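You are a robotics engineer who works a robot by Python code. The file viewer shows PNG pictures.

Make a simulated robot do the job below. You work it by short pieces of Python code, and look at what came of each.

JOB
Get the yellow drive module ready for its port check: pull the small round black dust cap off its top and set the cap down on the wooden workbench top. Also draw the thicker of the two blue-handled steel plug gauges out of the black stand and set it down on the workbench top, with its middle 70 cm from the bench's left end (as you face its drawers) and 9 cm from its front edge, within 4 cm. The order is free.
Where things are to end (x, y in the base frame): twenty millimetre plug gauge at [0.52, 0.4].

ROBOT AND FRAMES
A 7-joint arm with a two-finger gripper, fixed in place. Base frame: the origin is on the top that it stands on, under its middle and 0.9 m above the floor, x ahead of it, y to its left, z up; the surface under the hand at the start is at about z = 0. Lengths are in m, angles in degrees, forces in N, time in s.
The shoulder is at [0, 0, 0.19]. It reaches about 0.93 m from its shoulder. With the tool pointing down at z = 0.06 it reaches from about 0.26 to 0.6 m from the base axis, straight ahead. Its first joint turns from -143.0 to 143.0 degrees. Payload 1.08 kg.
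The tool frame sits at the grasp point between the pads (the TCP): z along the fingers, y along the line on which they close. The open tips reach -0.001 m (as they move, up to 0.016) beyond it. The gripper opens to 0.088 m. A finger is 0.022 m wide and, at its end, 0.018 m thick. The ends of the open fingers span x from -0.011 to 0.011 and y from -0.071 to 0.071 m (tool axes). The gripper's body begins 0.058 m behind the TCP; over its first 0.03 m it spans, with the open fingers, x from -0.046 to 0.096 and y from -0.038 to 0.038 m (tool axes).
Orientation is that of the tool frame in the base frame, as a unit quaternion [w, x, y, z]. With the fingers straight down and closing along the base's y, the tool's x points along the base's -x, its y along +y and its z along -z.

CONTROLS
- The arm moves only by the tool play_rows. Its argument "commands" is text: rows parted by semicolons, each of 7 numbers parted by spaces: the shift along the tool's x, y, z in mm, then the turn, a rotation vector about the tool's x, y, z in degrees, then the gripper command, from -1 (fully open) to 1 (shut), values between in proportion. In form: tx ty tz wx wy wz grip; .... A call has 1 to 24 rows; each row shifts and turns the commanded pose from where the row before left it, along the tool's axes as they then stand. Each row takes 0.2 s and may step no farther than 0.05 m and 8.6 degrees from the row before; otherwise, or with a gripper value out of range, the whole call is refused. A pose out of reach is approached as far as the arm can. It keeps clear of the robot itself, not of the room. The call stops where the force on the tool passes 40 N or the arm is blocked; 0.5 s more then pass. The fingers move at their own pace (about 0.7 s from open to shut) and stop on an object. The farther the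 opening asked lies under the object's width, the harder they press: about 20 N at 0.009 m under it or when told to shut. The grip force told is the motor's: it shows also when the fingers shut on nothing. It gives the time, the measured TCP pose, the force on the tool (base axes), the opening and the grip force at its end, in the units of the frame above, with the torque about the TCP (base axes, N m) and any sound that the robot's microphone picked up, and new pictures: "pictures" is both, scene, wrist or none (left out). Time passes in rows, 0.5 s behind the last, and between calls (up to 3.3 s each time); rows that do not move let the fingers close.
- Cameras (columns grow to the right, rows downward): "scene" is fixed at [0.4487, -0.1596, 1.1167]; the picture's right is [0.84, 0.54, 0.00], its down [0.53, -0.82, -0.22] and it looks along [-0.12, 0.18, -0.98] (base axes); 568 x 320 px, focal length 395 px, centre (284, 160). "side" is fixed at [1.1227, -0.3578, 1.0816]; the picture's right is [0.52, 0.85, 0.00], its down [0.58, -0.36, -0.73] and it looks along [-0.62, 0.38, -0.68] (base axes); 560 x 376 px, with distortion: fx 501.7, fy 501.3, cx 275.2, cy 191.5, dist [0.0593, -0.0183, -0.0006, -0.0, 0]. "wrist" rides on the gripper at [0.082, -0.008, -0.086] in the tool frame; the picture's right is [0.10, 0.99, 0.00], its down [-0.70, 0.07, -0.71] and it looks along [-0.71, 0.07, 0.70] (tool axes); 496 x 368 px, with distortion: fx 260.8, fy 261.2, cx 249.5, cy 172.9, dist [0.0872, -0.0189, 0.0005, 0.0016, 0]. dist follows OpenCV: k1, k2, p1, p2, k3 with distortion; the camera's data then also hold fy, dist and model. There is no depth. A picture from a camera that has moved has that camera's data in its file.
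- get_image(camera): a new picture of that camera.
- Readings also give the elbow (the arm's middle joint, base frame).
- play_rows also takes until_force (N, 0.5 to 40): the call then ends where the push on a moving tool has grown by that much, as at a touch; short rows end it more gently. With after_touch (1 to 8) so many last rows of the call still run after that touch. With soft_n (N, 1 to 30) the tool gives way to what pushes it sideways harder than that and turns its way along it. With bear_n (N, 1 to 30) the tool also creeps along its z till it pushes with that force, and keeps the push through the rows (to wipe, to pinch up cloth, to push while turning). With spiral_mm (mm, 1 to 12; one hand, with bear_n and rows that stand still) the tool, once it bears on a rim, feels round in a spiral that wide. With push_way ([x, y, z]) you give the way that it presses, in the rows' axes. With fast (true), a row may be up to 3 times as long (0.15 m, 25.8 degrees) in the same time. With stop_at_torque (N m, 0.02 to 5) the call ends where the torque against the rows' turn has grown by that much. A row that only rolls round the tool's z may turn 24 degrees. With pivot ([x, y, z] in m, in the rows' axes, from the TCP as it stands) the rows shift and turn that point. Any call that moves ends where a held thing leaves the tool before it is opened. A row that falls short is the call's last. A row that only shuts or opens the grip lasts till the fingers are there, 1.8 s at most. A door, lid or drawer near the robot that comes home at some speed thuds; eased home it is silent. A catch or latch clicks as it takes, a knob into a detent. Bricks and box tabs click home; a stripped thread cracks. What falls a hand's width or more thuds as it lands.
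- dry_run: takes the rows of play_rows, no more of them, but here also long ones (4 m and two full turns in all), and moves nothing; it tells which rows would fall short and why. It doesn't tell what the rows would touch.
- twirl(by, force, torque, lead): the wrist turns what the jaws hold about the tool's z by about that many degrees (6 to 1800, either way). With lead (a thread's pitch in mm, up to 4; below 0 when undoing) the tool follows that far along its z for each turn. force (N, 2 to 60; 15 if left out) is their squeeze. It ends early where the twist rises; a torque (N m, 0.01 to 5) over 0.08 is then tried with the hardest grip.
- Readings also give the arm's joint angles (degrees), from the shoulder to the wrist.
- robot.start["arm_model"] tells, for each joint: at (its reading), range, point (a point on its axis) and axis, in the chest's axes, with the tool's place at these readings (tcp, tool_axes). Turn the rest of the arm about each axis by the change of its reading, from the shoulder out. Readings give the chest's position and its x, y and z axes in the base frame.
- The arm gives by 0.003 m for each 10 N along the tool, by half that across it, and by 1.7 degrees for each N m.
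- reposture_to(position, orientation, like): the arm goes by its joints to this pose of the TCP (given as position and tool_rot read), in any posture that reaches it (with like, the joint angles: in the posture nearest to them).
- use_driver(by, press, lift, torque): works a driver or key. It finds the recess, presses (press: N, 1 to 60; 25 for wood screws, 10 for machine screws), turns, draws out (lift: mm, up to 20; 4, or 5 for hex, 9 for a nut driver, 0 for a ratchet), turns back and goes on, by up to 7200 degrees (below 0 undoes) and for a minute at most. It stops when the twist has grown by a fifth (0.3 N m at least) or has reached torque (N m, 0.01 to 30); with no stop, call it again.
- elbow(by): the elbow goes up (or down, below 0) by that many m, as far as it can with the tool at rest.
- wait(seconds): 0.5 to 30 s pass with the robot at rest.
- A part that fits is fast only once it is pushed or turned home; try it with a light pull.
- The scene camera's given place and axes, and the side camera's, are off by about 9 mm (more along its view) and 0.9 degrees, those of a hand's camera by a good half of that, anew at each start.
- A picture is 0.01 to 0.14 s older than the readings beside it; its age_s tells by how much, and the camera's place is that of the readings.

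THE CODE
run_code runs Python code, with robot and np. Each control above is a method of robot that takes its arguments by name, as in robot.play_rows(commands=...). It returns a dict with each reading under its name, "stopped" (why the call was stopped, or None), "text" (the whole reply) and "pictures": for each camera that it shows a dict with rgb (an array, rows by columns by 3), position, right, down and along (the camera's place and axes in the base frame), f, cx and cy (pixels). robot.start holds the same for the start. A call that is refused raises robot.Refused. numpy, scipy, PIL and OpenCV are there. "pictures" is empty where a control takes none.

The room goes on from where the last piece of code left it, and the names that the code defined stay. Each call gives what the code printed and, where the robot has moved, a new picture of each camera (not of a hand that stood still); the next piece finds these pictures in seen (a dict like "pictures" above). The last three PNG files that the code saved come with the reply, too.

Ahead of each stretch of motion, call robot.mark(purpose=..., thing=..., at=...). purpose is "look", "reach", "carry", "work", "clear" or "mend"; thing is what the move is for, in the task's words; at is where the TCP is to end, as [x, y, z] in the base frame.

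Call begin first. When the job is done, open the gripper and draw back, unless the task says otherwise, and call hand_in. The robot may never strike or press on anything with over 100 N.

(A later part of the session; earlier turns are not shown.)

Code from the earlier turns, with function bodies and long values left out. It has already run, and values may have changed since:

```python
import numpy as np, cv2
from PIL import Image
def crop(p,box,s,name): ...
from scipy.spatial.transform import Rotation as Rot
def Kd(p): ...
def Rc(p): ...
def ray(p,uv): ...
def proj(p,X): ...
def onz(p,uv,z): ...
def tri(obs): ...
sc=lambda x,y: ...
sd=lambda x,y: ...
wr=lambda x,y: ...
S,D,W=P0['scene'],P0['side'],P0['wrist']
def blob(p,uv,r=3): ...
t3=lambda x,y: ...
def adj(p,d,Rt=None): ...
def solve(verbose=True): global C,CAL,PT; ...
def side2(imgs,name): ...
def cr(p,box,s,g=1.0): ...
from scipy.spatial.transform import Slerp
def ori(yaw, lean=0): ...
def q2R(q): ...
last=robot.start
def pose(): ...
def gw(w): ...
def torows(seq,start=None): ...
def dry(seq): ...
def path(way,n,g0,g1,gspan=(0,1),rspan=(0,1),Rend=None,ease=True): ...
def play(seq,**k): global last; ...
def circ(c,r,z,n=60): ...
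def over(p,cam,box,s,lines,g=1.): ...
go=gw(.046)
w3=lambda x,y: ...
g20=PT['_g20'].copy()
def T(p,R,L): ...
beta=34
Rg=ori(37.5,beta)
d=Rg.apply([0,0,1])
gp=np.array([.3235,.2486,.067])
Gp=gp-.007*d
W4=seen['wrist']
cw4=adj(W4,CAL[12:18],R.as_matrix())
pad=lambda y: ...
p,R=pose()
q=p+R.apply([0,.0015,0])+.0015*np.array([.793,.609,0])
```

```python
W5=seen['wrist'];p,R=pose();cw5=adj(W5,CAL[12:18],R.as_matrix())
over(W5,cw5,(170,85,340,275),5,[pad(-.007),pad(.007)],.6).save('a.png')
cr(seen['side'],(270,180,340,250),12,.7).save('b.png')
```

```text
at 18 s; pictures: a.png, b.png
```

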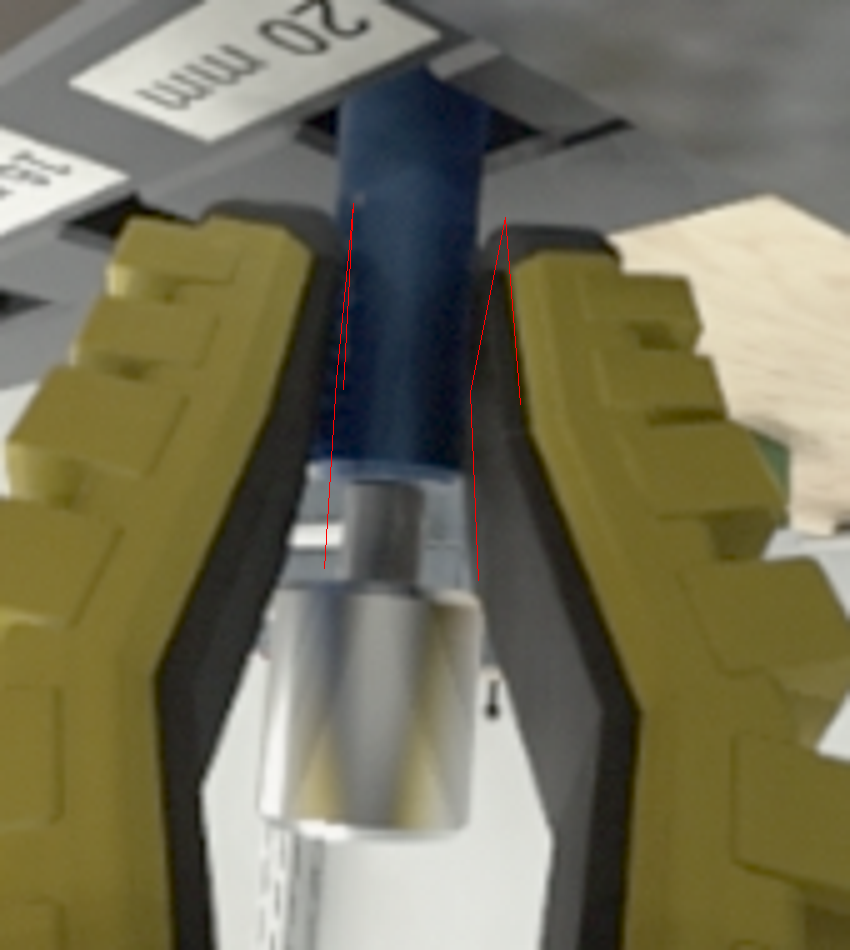

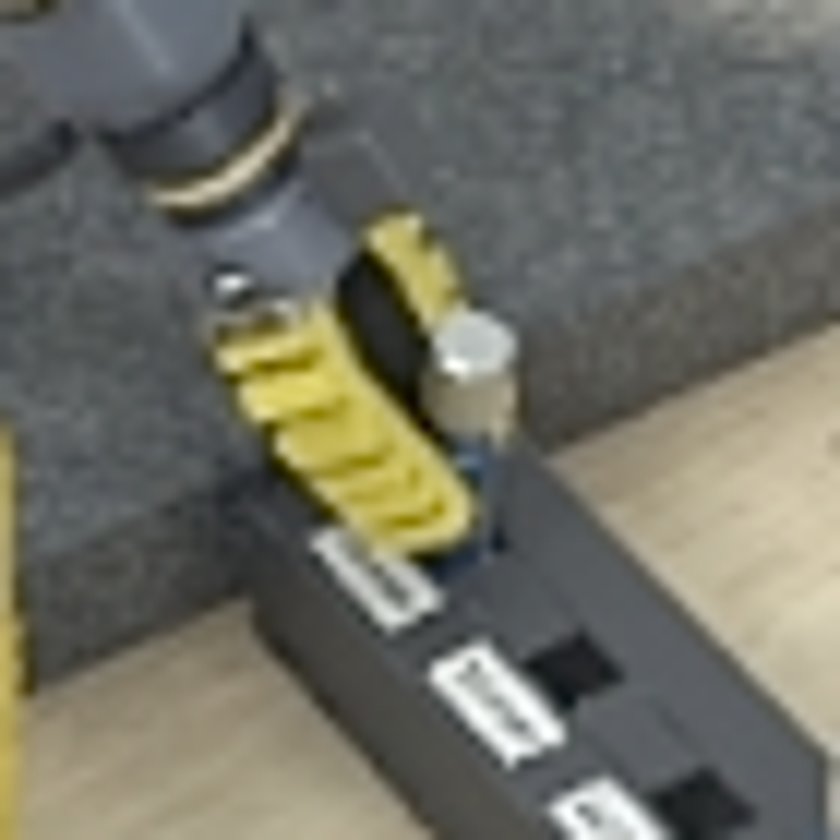

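```python
p,R=pose();Ppick=(p,R)
robot.mark(purpose='work',thing='twenty millimetre plug gauge',at=[float(p[0]),float(p[1]),float(p[2]+.056)])
seq=[(p+[0,0,h],R,1) for h in(.004,.012,.022,.034,.046,.056)]
r=play(seq,until_force=14)
```

```text
clock: 20.7
position: [0.32, 0.246, 0.1294]
tool_rot: [0.276, -0.31, 0.905, 0.093]
contact_force: [-0.3, 0.1, -0.9]
ft_torque: [-0.04, 0.01, -0.02]
gripper_width: 0.0003
finger_force: 21.3
joint angles: [-37.6, 10.6, 1.4, 36.0, 2.3, -10.0, -4.9]
elbow: [0.2103, 0.1521, 0.4903]
joints allow a turn about the tool's z of: [250.0, -250.0]
chest position: [0.0002, -0.0002, 0.2743]
chest axes: [[1.0, 0.0, 0.0], [0.0, 1.0, 0.0], [0.0, 0.0, 1.0]]
at 21 s; pictures: scene, wrist, side
```

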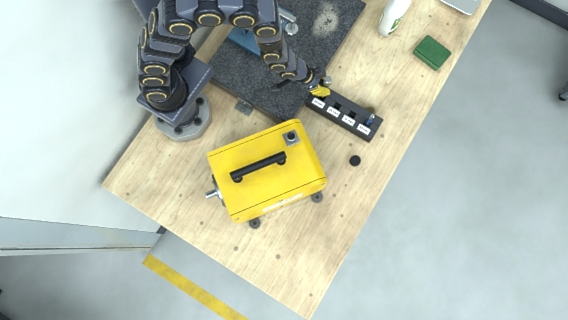

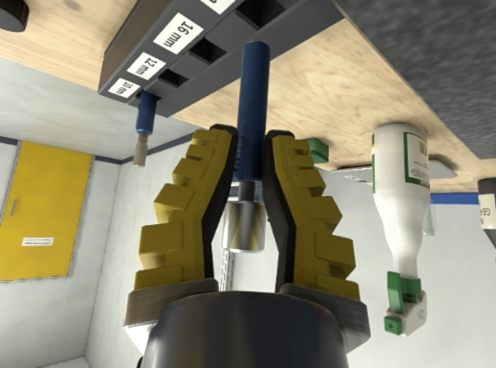

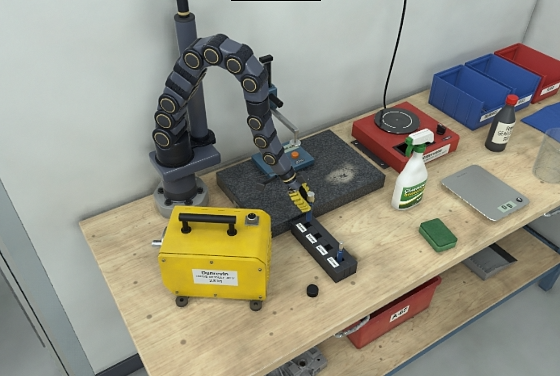

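```python
W6=seen['wrist'];p,R=pose();cw6=adj(W6,CAL[12:18],R.as_matrix())
cs,cd=C['S'],C['D']
side2([cr(W6,(200,25,300,270),4,.6),cr(seen['side'],(280,170,330,230),14,.7),cr(seen['scene'],(305,60,345,110),14,.7)],'a.png')
S6,D6=seen['scene'],seen['side']
```

```text
at 21 s; pictures: a.png
```

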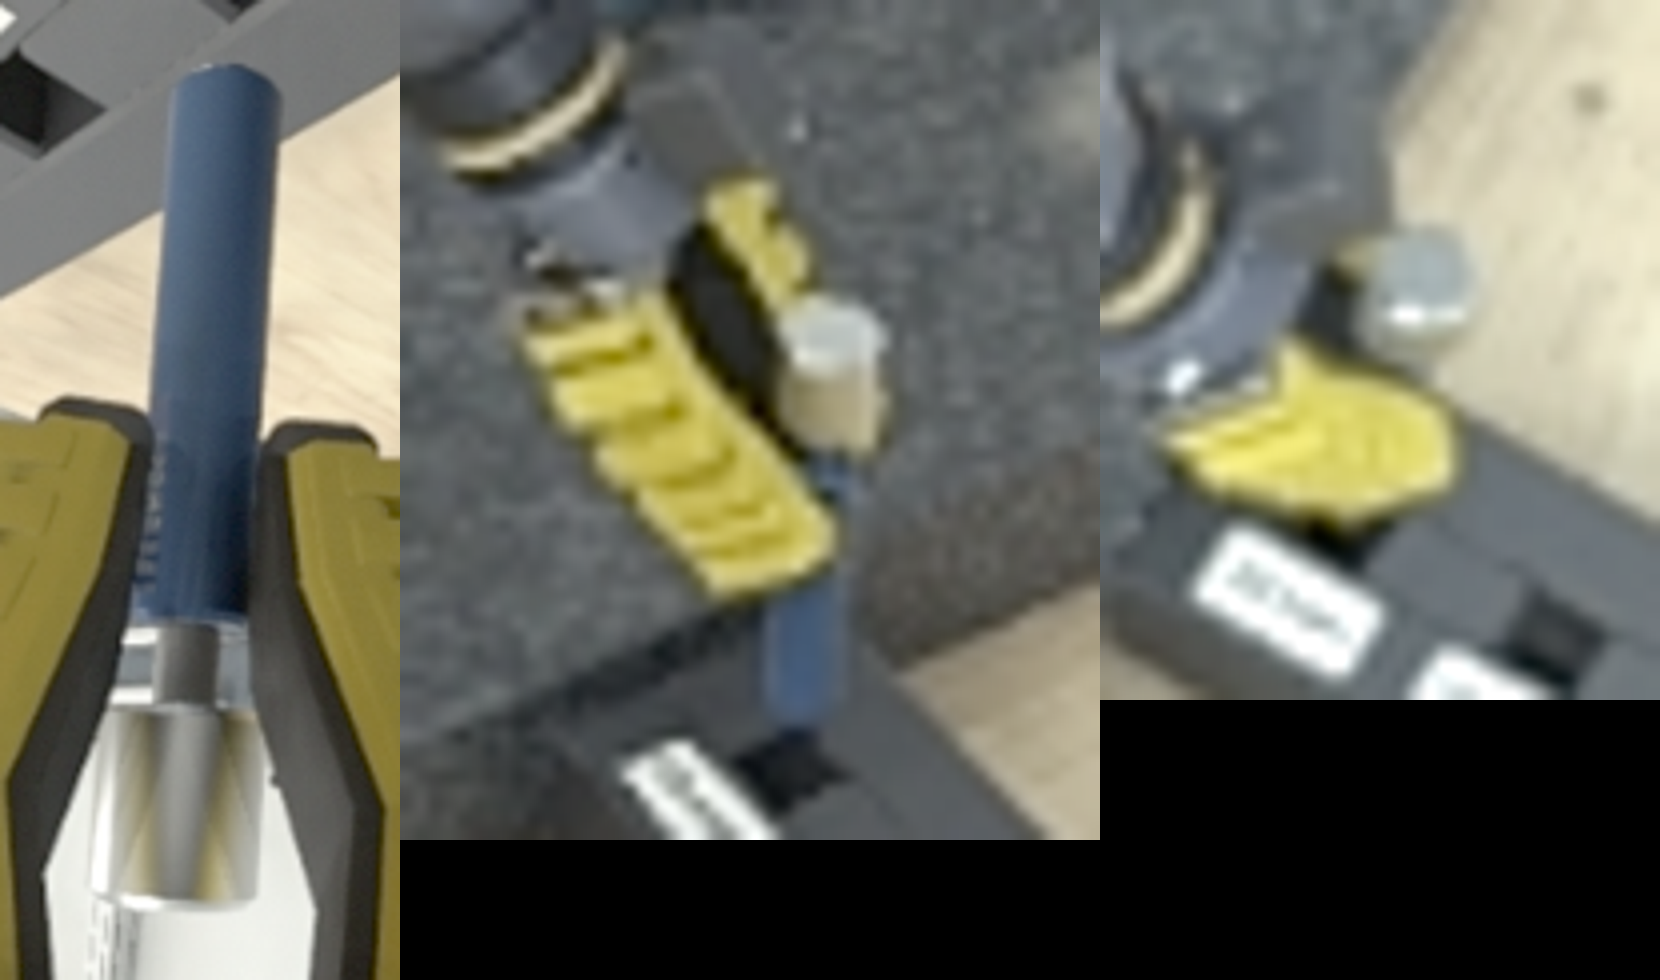

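```python
top,e1=tri([(cw6,(200+174/4-.5,25+898/4-.5)),(cd,(280+(832-400)/14-.5,170+335/14-.5)),(cs,(305+(1420-1100)/14-.5,60+276/14-.5))])
bot,e2=tri([(cw6,(200+226/4-.5,25+101/4-.5)),(cd,(280+(803-400)/14-.5,170+703/14-.5))])
print(top,e1,bot,e2,np.linalg.norm(top-bot))
tt,bt=R.inv().apply(top-p),R.inv().apply(bot-p);at=(tt-bt)/np.linalg.norm(tt-bt);mt=(tt+bt)/2
print(tt,bt,at,mt,np.degrees(np.arctan2(-at[0],-at[2])))
b=np.degrees(np.arctan2(-at[0],-at[2]))
Rp=ori(175,-(88-b))
print('axis at place',Rp.apply(at))
E=np.array([.52,.40,.0085])-Rp.apply(mt);print('E',E)
for n,x in dict(tip=[-.011,0,.015],blk=[-.046,0,-.058],blk2=[-.046,0,-.088],top=tt,bot=bt,wrist=[0,0,-.175]).items(): print(n,E+Rp.apply(x))
seq=path([[.345,.275,.158],[.42,.35,.165],[.49,.395,.11],E+[0,0,.022]],23,1,1,Rend=Rp,rspan=(0.03,.9),ease=True)
pp,RR=p,R
for q,Q,g in seq:
    print(q,round(np.degrees((RR.inv()*Q).magnitude()),1),'bot',q+Q.apply(bt),'cam',q+Q.apply([.095,-.008,-.09]),'wr',q+Q.apply([0,0,-.175]));RR=Q
```

```text
[0.3259 0.2507 0.1661] [0.3, 0.5, 0.6] [0.3265 0.2496 0.0663] [0.4, 0.4] 0.09979983547900716
[-0.0267  0.     -0.0263] [ 0.0291 -0.0009  0.0565] [-0.5588  0.0094 -0.8292] [ 0.0012 -0.0004  0.0151] 33.97635596626402
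axis at place [-0.9964  0.0777  0.0349]
E [0.5071 0.4007 0.0164]
tip [ 0.5128  0.4002 -0.0013]
blk [0.4334 0.4071 0.0132]
blk2 [0.4092 0.4092 0.0309]
top [0.4703 0.4039 0.0102]
bot [0.5697 0.3961 0.0068]
wrist [0.366  0.413  0.1192]
[0.3232 0.2499 0.1347] 0.0 bot [0.3297 0.2536 0.0716] cam [0.2261 0.1646 0.1565] wr [0.2459 0.1905 0.28  ]
[0.3275 0.2551 0.1415] 3.0 bot [0.3346 0.2567 0.0784] cam [0.2333 0.1671 0.1655] wr [0.2508 0.1982 0.2881]
[0.333  0.2615 0.149 ] 5.6 bot [0.3413 0.2594 0.0861] cam [0.2444 0.1691 0.1773] wr [0.257  0.2094 0.2978]
[0.3397 0.2691 0.1555] 6.5 bot [0.3497 0.2628 0.0931] cam [0.2578 0.1724 0.1892] wr [0.2642 0.2227 0.3064]
[0.3477 0.278  0.1586] 7.2 bot [0.3601 0.2673 0.0972] cam [0.2735 0.1777 0.1988] wr [0.2721 0.2382 0.3113]
[0.3573 0.2885 0.1603] 7.9 bot [0.3726 0.2733 0.1006] cam [0.2916 0.1857 0.2083] wr [0.2809 0.256  0.3144]
[0.3683 0.3005 0.1619] 8.4 bot [0.3872 0.2811 0.1044] cam [0.3116 0.1967 0.2186] wr [0.2903 0.2758 0.3166]
[0.3806 0.3134 0.1632] 8.9 bot [0.4035 0.2902 0.1087] cam [0.3331 0.2106 0.2293] wr [0.2999 0.2967 0.3176]
[0.3937 0.3266 0.1642] 9.2 bot [0.421  0.3003 0.1132] cam [0.3552 0.2269 0.2402] wr [0.3094 0.3178 0.3173]
[0.4071 0.3391 0.1648] 9.5 bot [0.4392 0.3108 0.118 ] cam [0.3771 0.2448 0.2508] wr [0.3183 0.3378 0.3156]
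[0.4203 0.3503 0.165 ] 9.7 bot [0.4574 0.3207 0.1227] cam [0.3979 0.2635 0.2607] wr [0.3262 0.3556 0.3124]
[0.4344 0.3607 0.1619] 9.7 bot [0.4763 0.3312 0.1244] cam [0.4183 0.2834 0.2665] wr [0.3344 0.3716 0.305 ]
[0.4495 0.3712 0.1538] 9.7 bot [0.496  0.3427 0.1213] cam [0.438  0.3048 0.2664] wr [0.3431 0.3863 0.2919]
[0.464  0.3806 0.1426] 9.5 bot [0.5147 0.3543 0.1148] cam [0.4556 0.3264 0.2617] wr [0.3511 0.3986 0.2751]
[0.4765 0.3882 0.1298] 9.2 bot [0.5309 0.3649 0.1065] cam [0.4696 0.3467 0.254 ] wr [0.3573 0.4077 0.2564]
[0.4861 0.3933 0.117 ] 8.9 bot [0.5434 0.3738 0.0977] cam [0.479  0.3646 0.2448] wr [0.3609 0.4129 0.2377]
[0.4922 0.3958 0.1052] 8.4 bot [0.5518 0.3805 0.0894] cam [0.4835 0.3794 0.235 ] wr [0.3615 0.4143 0.2201]
[0.497  0.3975 0.0927] 7.9 bot [0.5583 0.3867 0.0799] cam [0.4858 0.3926 0.2232] wr [0.3616 0.414  0.2023]
[0.501  0.3989 0.0798] 7.2 bot [0.5633 0.3924 0.0693] cam [0.4864 0.4041 0.21  ] wr [0.3615 0.4126 0.1846]
[0.5039 0.3998 0.0673] 3.0 bot [0.5665 0.3952 0.0577] cam [0.4876 0.4093 0.1971] wr [0.3628 0.4121 0.1702]
[0.5057 0.4004 0.0559] 0.0 bot [0.5683 0.3958 0.0463] cam [0.4895 0.4098 0.1857] wr [0.3646 0.4127 0.1587]
[0.5067 0.4006 0.0461] 0.0 bot [0.5693 0.3961 0.0365] cam [0.4905 0.4101 0.1759] wr [0.3656 0.413  0.1489]
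[0.5071 0.4007 0.0384] 0.0 bot [0.5697 0.3961 0.0288] cam [0.4908 0.4101 0.1681] wr [0.366  0.413  0.1412]
at 21 s; pictures: none, as the robot has not moved
```

```python
base=path([[.35,.28,.155],[.42,.35,.16],[.49,.395,.11],E+[0,0,.02]],24,1,1,Rend=Rp)
wts=np.array([.25,.6,.9]+[1]*17+[.8,.5,.2,0]);fr=np.clip(np.cumsum(wts)/wts.sum(),0,1)
sl=Slerp([0,1],Rot.concatenate([R,Rp]))
seq=[(q,sl(a),1) for (q,_,_),a in zip(base,fr)]
print(np.degrees((R.inv()*Rp).magnitude())/wts.sum())
t=robot.dry_run(commands=torows(seq))['text'];print(t)
if t.startswith('every row'):
    robot.mark(purpose='carry',thing='twenty millimetre plug gauge',at=[float(v) for v in E])
    r=play(seq)
```

```text
7.380375864995856
every row is in reach
clock: 25.8
position: [0.5072, 0.401, 0.0367]
tool_rot: [0.02, 0.89, -0.041, 0.454]
contact_force: [0.3, -0.3, -0.6]
ft_torque: [0.0, -0.02, -0.01]
gripper_width: 0.0003
finger_force: 21.5
joint angles: [-25.9, 31.9, -18.4, 7.7, -71.1, 18.6, -68.4]
elbow: [0.257, 0.2898, 0.2762]
joints allow a turn about the tool's z of: [250.0, -110.0]
chest position: [0.0002, -0.0002, 0.2743]
chest axes: [[1.0, 0.0, 0.0], [0.0, 1.0, 0.0], [0.0, 0.0, 1.0]]
at 26 s; pictures: scene, wrist, side
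```

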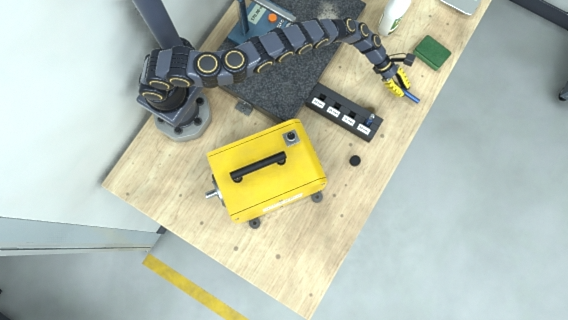

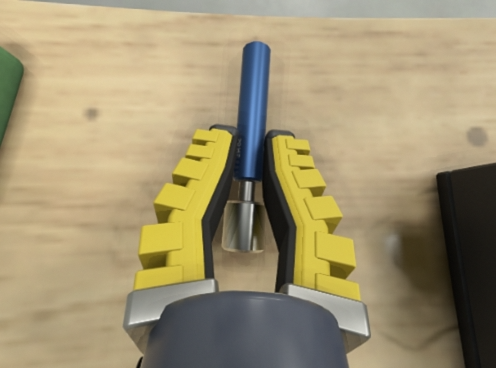

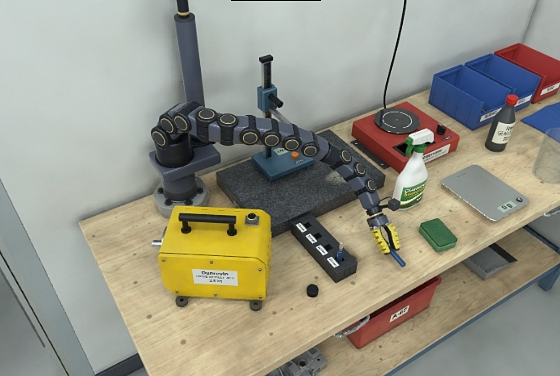

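```python
print('probe',tri([(cs,(291.5,29)),(cd,t3(884,428))]))
side2([cr(D,(235,50,435,280),4),cr(seen['side'],(235,50,435,280),4)],'a.png')
side2([cr(S6,(220,0,440,140),4),cr(seen['scene'],(220,0,440,140),4)],'b.png')
```

```text
probe (array([0.1934, 0.2849, 0.2401]), [0.5, 0.5])
at 26 s; pictures: a.png, b.png
```

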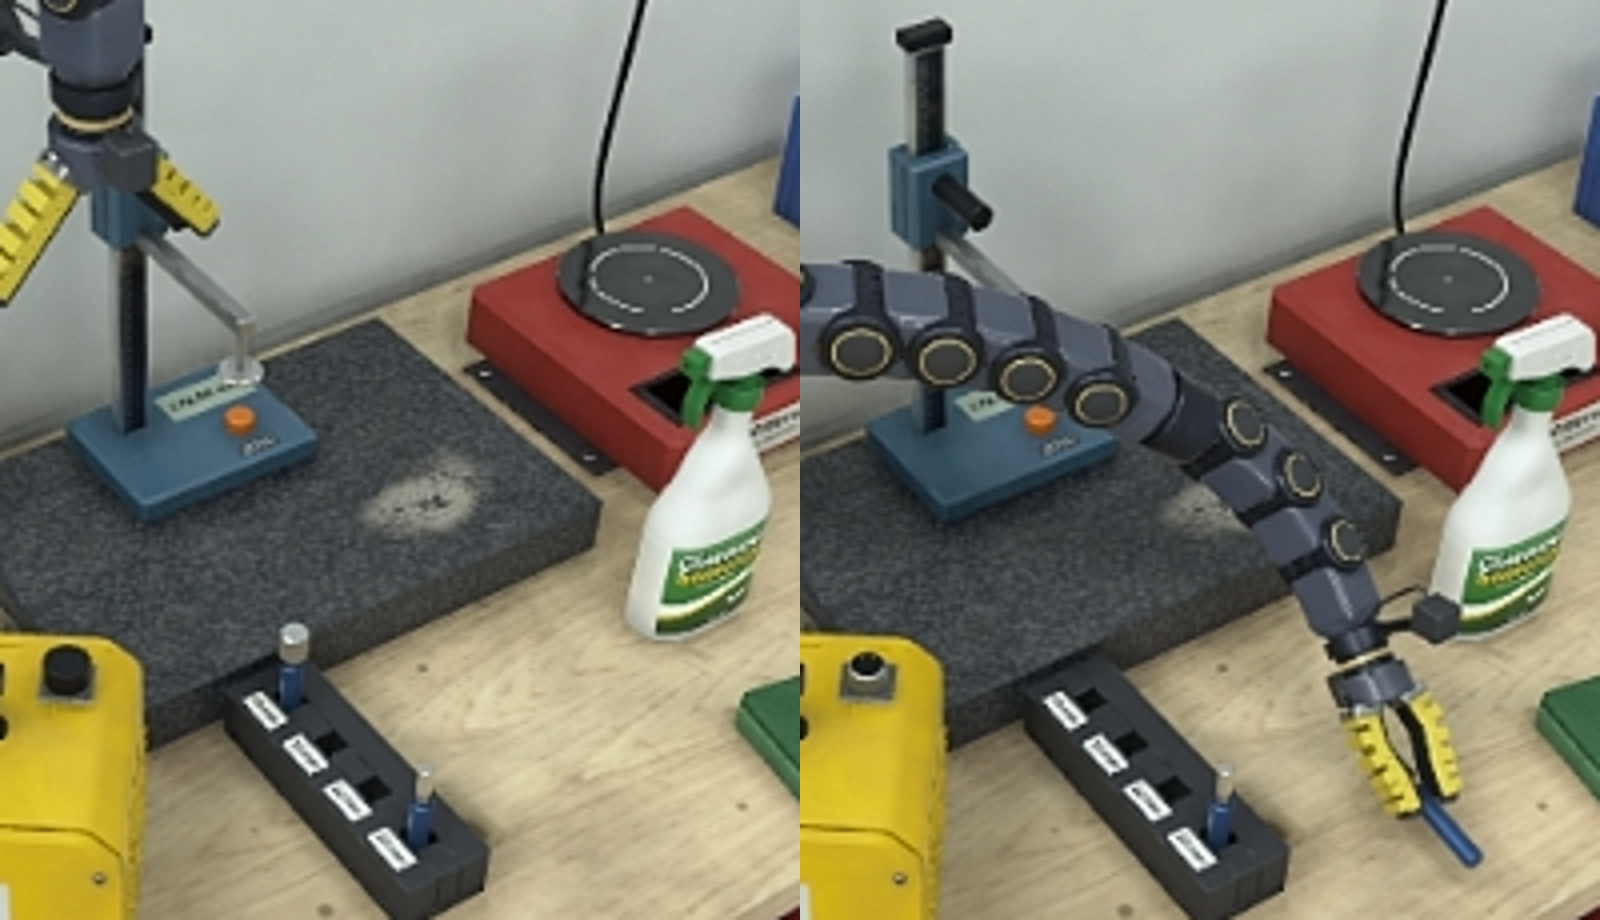

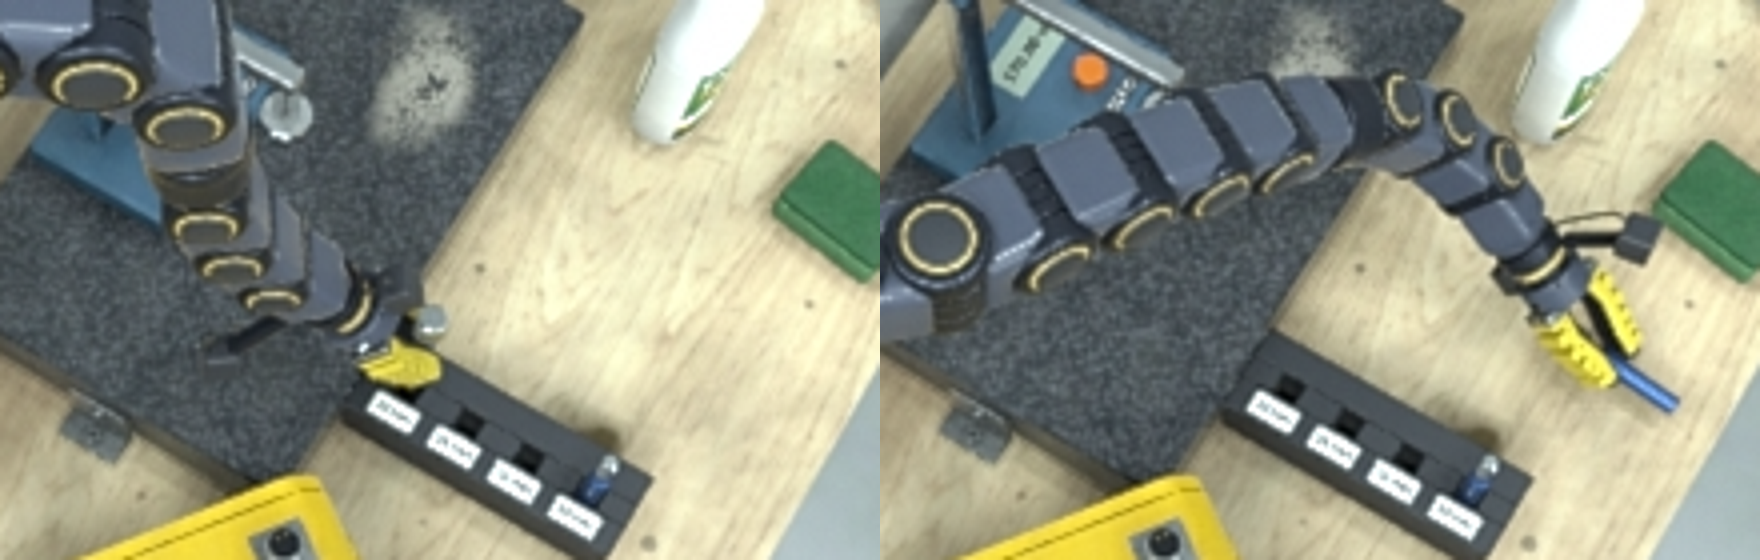

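```python
dd=[(860,350),(946,360),(1027,377),(1100,403)];ss=[(1058,268),(1142,228),(1222,197),(1286,173)]
J=[]
for a,b_ in zip(dd,ss):
    X,e=tri([(cd,(235+(a[0]-800)/4-.5,50+a[1]/4-.5)),(cs,(220+(b_[0]-880)/4-.5,b_[1]/4-.5))]);J.append(X);print(X,e)
tip,e=tri([(cd,(235+247/4-.5,50+318/4-.5)),(cs,(220+298/4-.5,76/4-.5))]);print('hg tip',tip,e)
def grid(n,q): return (q['rgb'])
side2([cr(S6,(240,0,320,60),10,.8),cr(seen['scene'],(240,0,320,60),10,.8)],'a.png')
el=np.array(last['elbow']);print(el,[np.linalg.norm(j-el) for j in J])
```

```text
[0.2162 0.1321 0.3308] [0.0, 0.0]
[0.2389 0.1814 0.318 ] [0.1, 0.1]
[0.2628 0.2281 0.3014] [0.2, 0.2]
[0.2801 0.2747 0.2727] [0.3, 0.3]
hg tip [0.1976 0.2875 0.2862] [0.4, 0.4]
[0.257  0.2898 0.2762] [np.float64(0.1718006079732098), np.float64(0.11758748876834033), np.float64(0.06692595773150611), np.float64(0.0278626048423871)]
at 26 s; pictures: a.png
```

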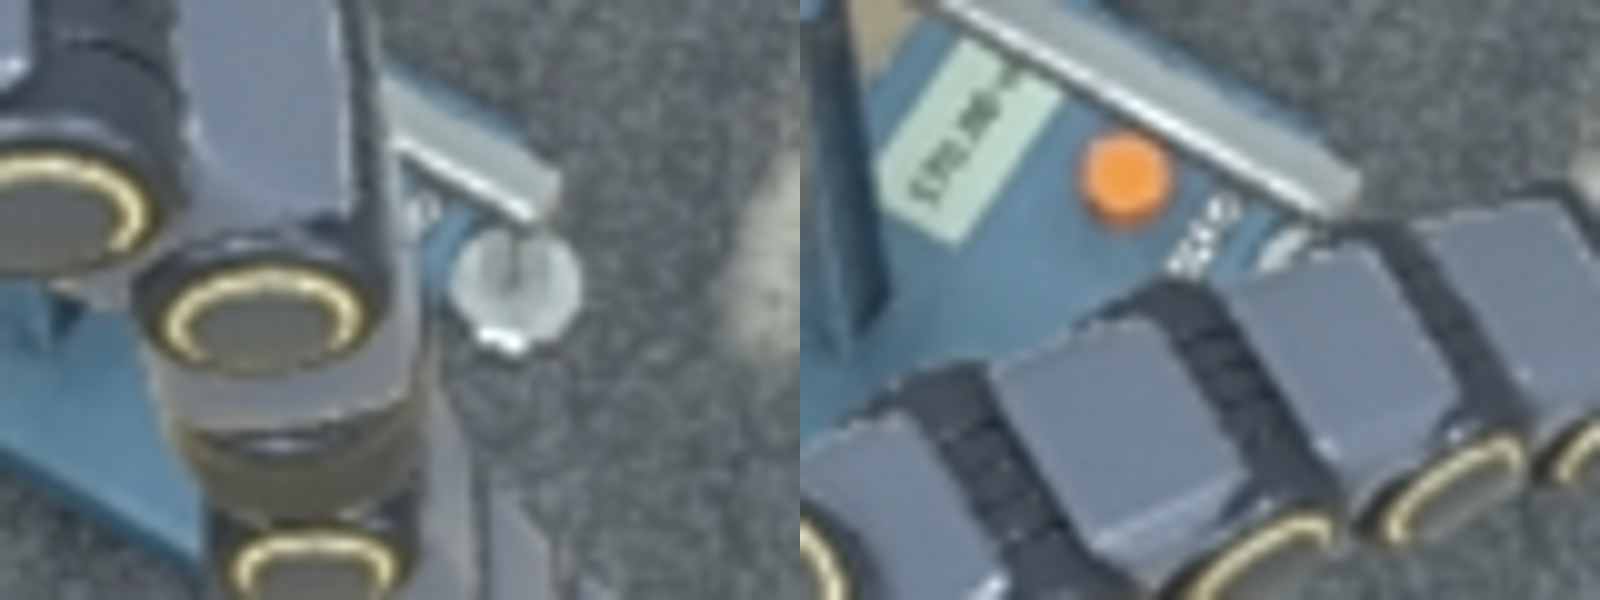

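```python
p,R=pose()
R2=ori(184,-(88-b));E2=np.array([.52,.40,.0085])-R2.apply(mt)
sl=Slerp([0,1],Rot.concatenate([R,R2]))
seq=[]
for a,z in[(.3,.034),(.7,.030),(1,.026),(1,.022),(1,.019),(1,.017),(1,.015),(1,.013),(1,.011)]:
    q=p+(E2-p)*a;q[2]=z;seq.append((q,sl(a),1))
print(robot.dry_run(commands=torows(seq))['text'])
r=play(seq,until_force=3)
```

```text
every row is in reach
clock: 27.9
position: [0.5068, 0.3991, 0.0187]
tool_rot: [-0.017, 0.89, 0.031, 0.454]
contact_force: [0.1, -1.0, -1.2]
ft_torque: [0.02, -0.03, 0.05]
gripper_width: 0.0003
finger_force: 22.1
joint angles: [-20.9, 31.6, -20.6, 9.7, -80.6, 15.6, -62.8]
elbow: [0.265, 0.2751, 0.2692]
joints allow a turn about the tool's z of: [250.0, -120.0]
chest position: [0.0002, -0.0002, 0.2743]
chest axes: [[1.0, 0.0, 0.0], [0.0, 1.0, 0.0], [0.0, 0.0, 1.0]]
stopped in row 8: the force on the tool changed by as much as was asked; the commanded pose now lies on the row's line, as far along as the tool got
at 28 s; pictures: scene, wrist, side
```

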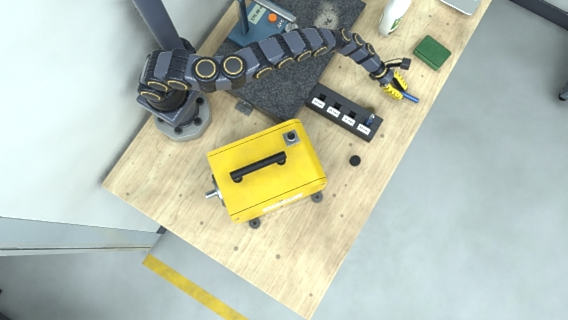

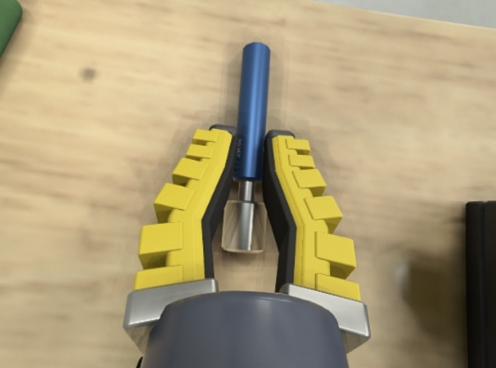

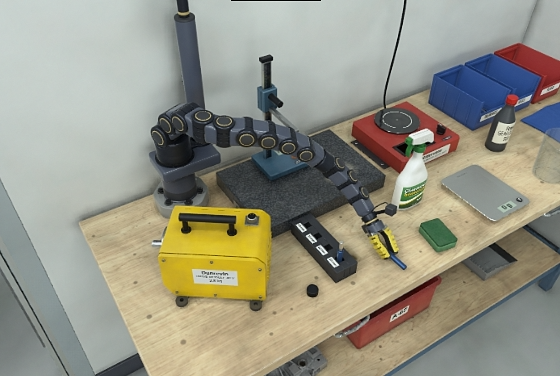

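```python
p,R=pose();q=p+[0,0,-.0015]
robot.mark(purpose='clear',thing='twenty millimetre plug gauge',at=[float(q[0]-.02),float(q[1]),.13])
r=play([(q,R,gw(.006)),(q,R,gw(.012)),(q,R,gw(.017)),(q,R,gw(.022)),(q,R,gw(.028))])
```

```text
clock: 29.1
position: [0.5074, 0.3991, 0.0163]
tool_rot: [-0.016, 0.89, 0.029, 0.454]
contact_force: [0.4, 0.9, 0.0]
mean force: [-0.03, 0.21, -0.17]
ft_torque: [-0.02, 0.03, 0.0]
gripper_width: 0.0294
finger_force: 3.7
joint angles: [-20.8, 31.7, -20.6, 9.6, -80.9, 15.6, -62.7]
elbow: [0.2666, 0.2712, 0.2709]
joints allow a turn about the tool's z of: [250.0, -120.0]
chest position: [0.0002, -0.0002, 0.2743]
chest axes: [[1.0, 0.0, 0.0], [0.0, 1.0, 0.0], [0.0, 0.0, 1.0]]
at 29 s; pictures: scene, wrist, side
```

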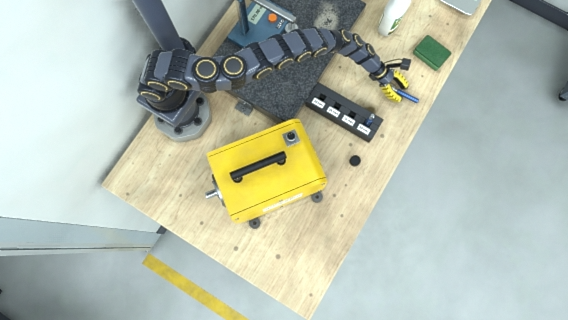

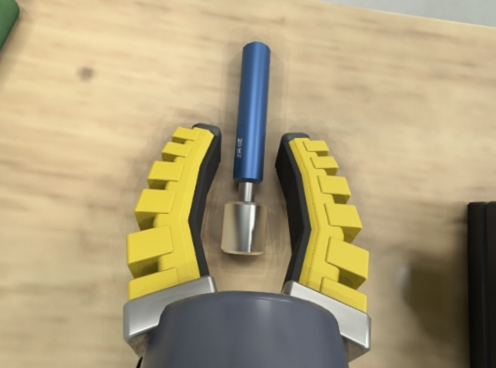

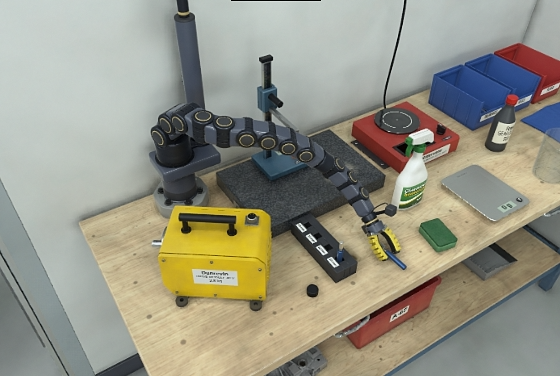

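```python
Wa=seen['wrist'];Wb=robot.get_image(camera='wrist')['pictures']['wrist']
def bluec(p):
    a=p['rgb'].astype(int);m=(a[...,2]-a[...,0]>35);m[:,:200]=0;m[:,300:]=0;m[200:]=0;m[:30]=0
    y,x=np.nonzero(m);return np.array([x.mean(),y.mean()])
print(bluec(Wa),bluec(Wb))
if np.linalg.norm(bluec(Wa)-bluec(Wb))<1:
    p,R=pose();end=[.50,.375,.15]
    robot.mark(purpose='clear',thing='twenty millimetre plug gauge',at=end)
    seq=path([p+[0,0,.04],end],8,gw(.028),-1,gspan=(.2,.9))
    t=robot.dry_run(commands=torows(seq))['text'];print(t)
    if t.startswith('every'): r=play(seq)
```

```text
[252.6465 111.1643] [252.6454 111.1732]
every row is in reach
clock: 31.1
position: [0.5004, 0.3738, 0.1504]
tool_rot: [-0.015, 0.891, 0.032, 0.453]
contact_force: [-0.5, -0.2, 0.1]
ft_torque: [0.02, 0.01, 0.0]
gripper_width: 0.0878
finger_force: 0.1
joint angles: [-27.0, 21.0, -19.6, 17.0, -65.3, 10.9, -63.3]
elbow: [0.2299, 0.2706, 0.407]
joints allow a turn about the tool's z of: [250.0, -110.0]
chest position: [0.0002, -0.0002, 0.2743]
chest axes: [[1.0, 0.0, 0.0], [0.0, 1.0, 0.0], [0.0, 0.0, 1.0]]
at 31 s; pictures: scene, wrist, side
```

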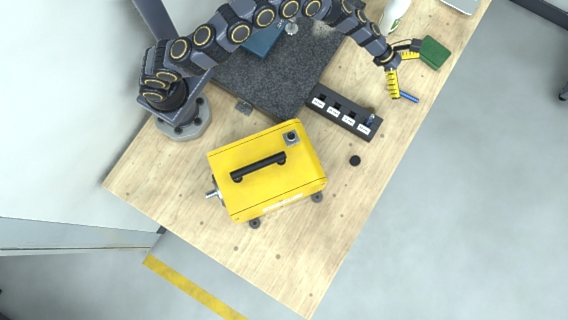

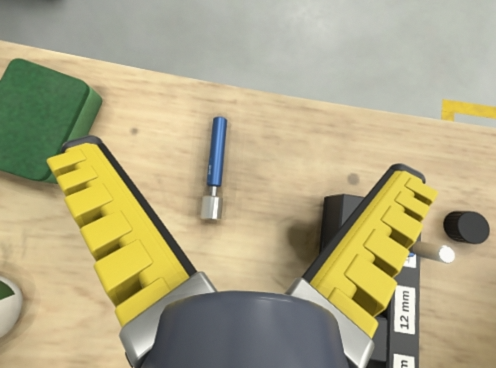

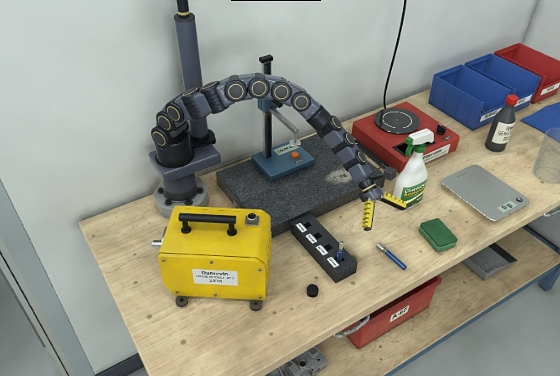

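```python
p,R=pose();Wf=robot.get_image(camera='wrist')['pictures']['wrist'];cwf=adj(Wf,CAL[12:18],R.as_matrix())
a_=onz(cwf,(220,118),.007);h_=onz(cwf,(210.5,218),.010);m=(a_+h_)/2
print(a_,h_,m,'edge',onz(cwf,(230,84),0),'from left',m[1]+.295)
print(onz(cd,(391.5,256.5),.008),'cap',onz(cs,(355,160),.016))
Df=robot.get_image(camera='side')['pictures']['side']
print('wrist diff',np.abs(Wf['rgb'][110:225,195:235].astype(int)-seen['wrist']['rgb'][110:225,195:235]).mean())
side2([cr(D,(140,80,480,320),2),cr(Df,(140,80,480,320),2)],'a.png')
Image.fromarray(np.clip(np.abs(Df['rgb'].astype(int)-D['rgb'])*3,0,255).astype(np.uint8)).resize((1120,752)).save('b.png')
```

```text
[0.5735 0.403  0.007 ] [0.473  0.3961 0.01  ] [0.5233 0.3996 0.0085] edge [0.6149 0.3989 0.    ] from left 0.6945863022045424
[0.5195 0.398  0.008 ] cap [0.4981 0.1449 0.016 ]
wrist diff 12.505
at 31 s; pictures: a.png, b.png
```

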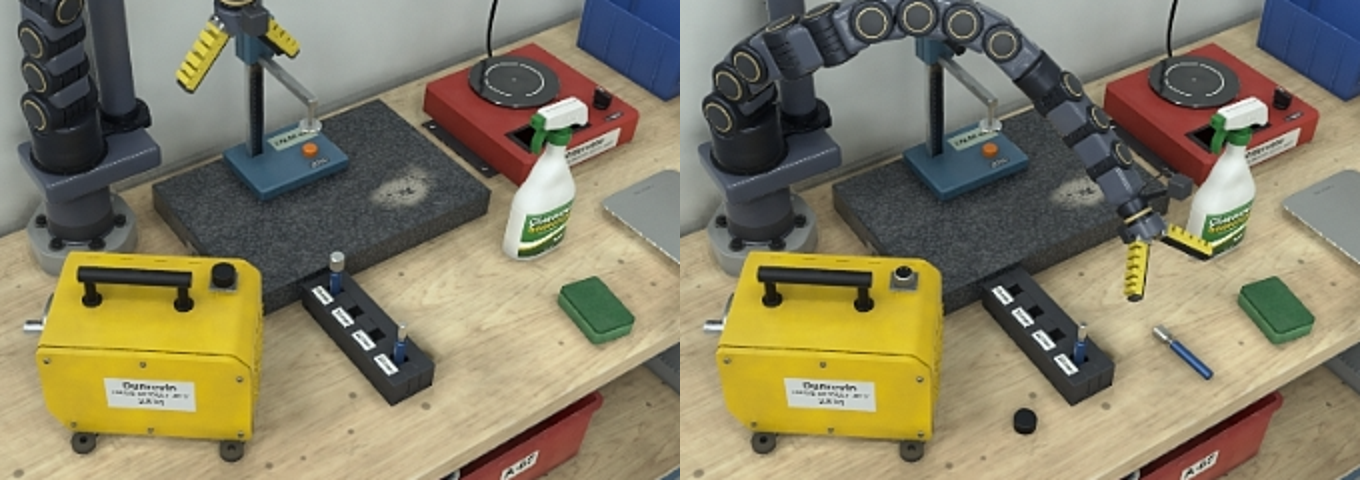

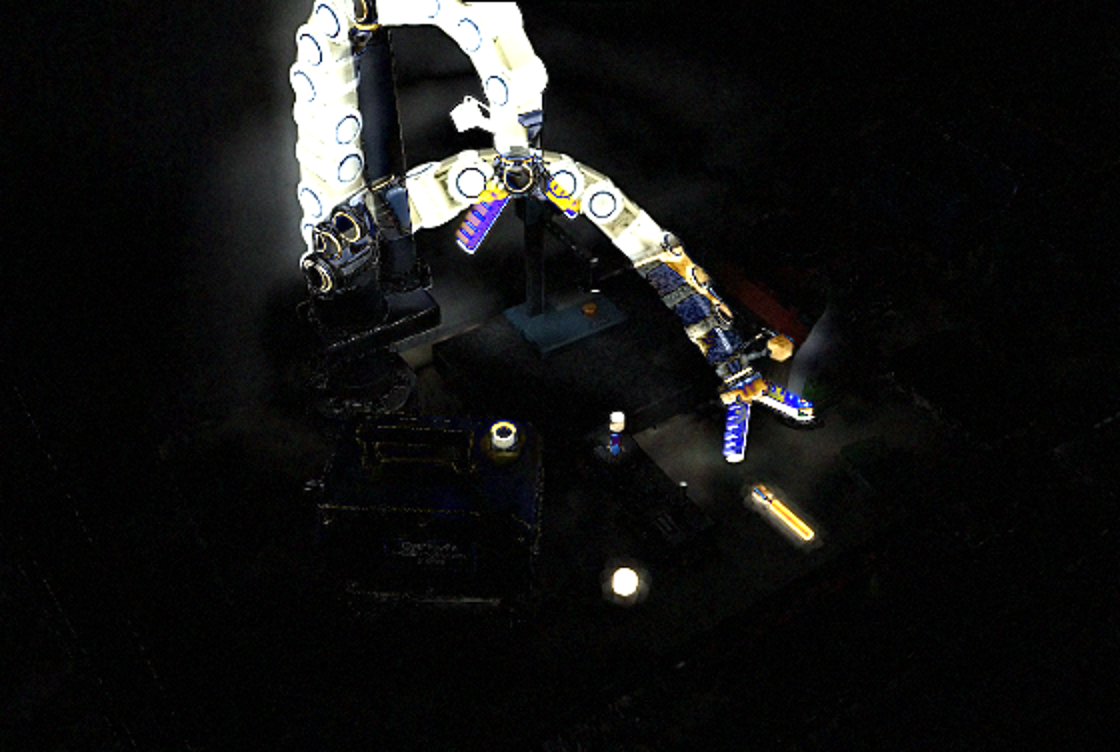

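```python
c0,c1=bluec(seen['wrist']),bluec(Wf)
robot.wait(seconds=2)
Wg=robot.get_image(camera='wrist')['pictures']['wrist']
print(c0,c1,bluec(Wg),seen['wrist']['rgb'].mean(),Wf['rgb'].mean(),Wg['rgb'].mean())
```

```text
[216.8002 151.5327] [216.8442 151.4837] [216.6692 151.5196] 160.40792828132305 146.96968501636277 144.206943592216
at 33 s; pictures: scene, wrist, side
```

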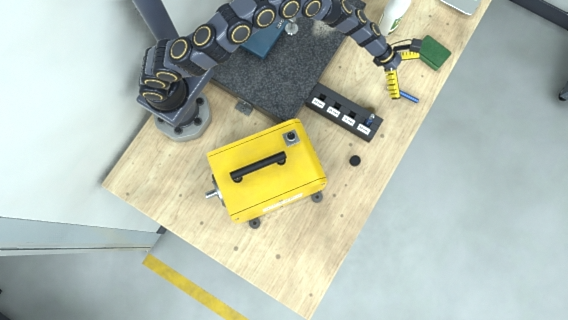

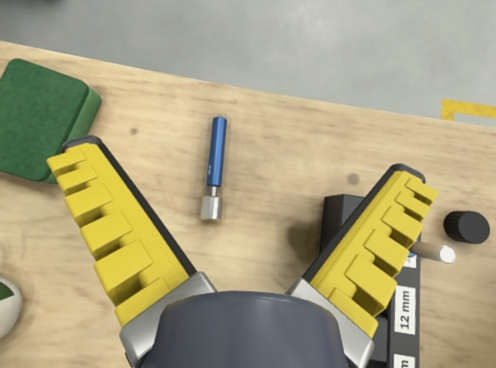

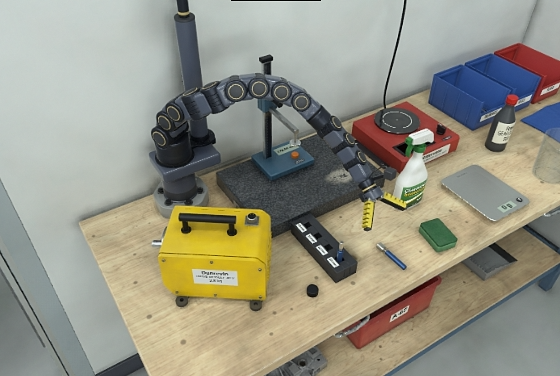

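Request:
hand_in()

```text
Handed in.
```

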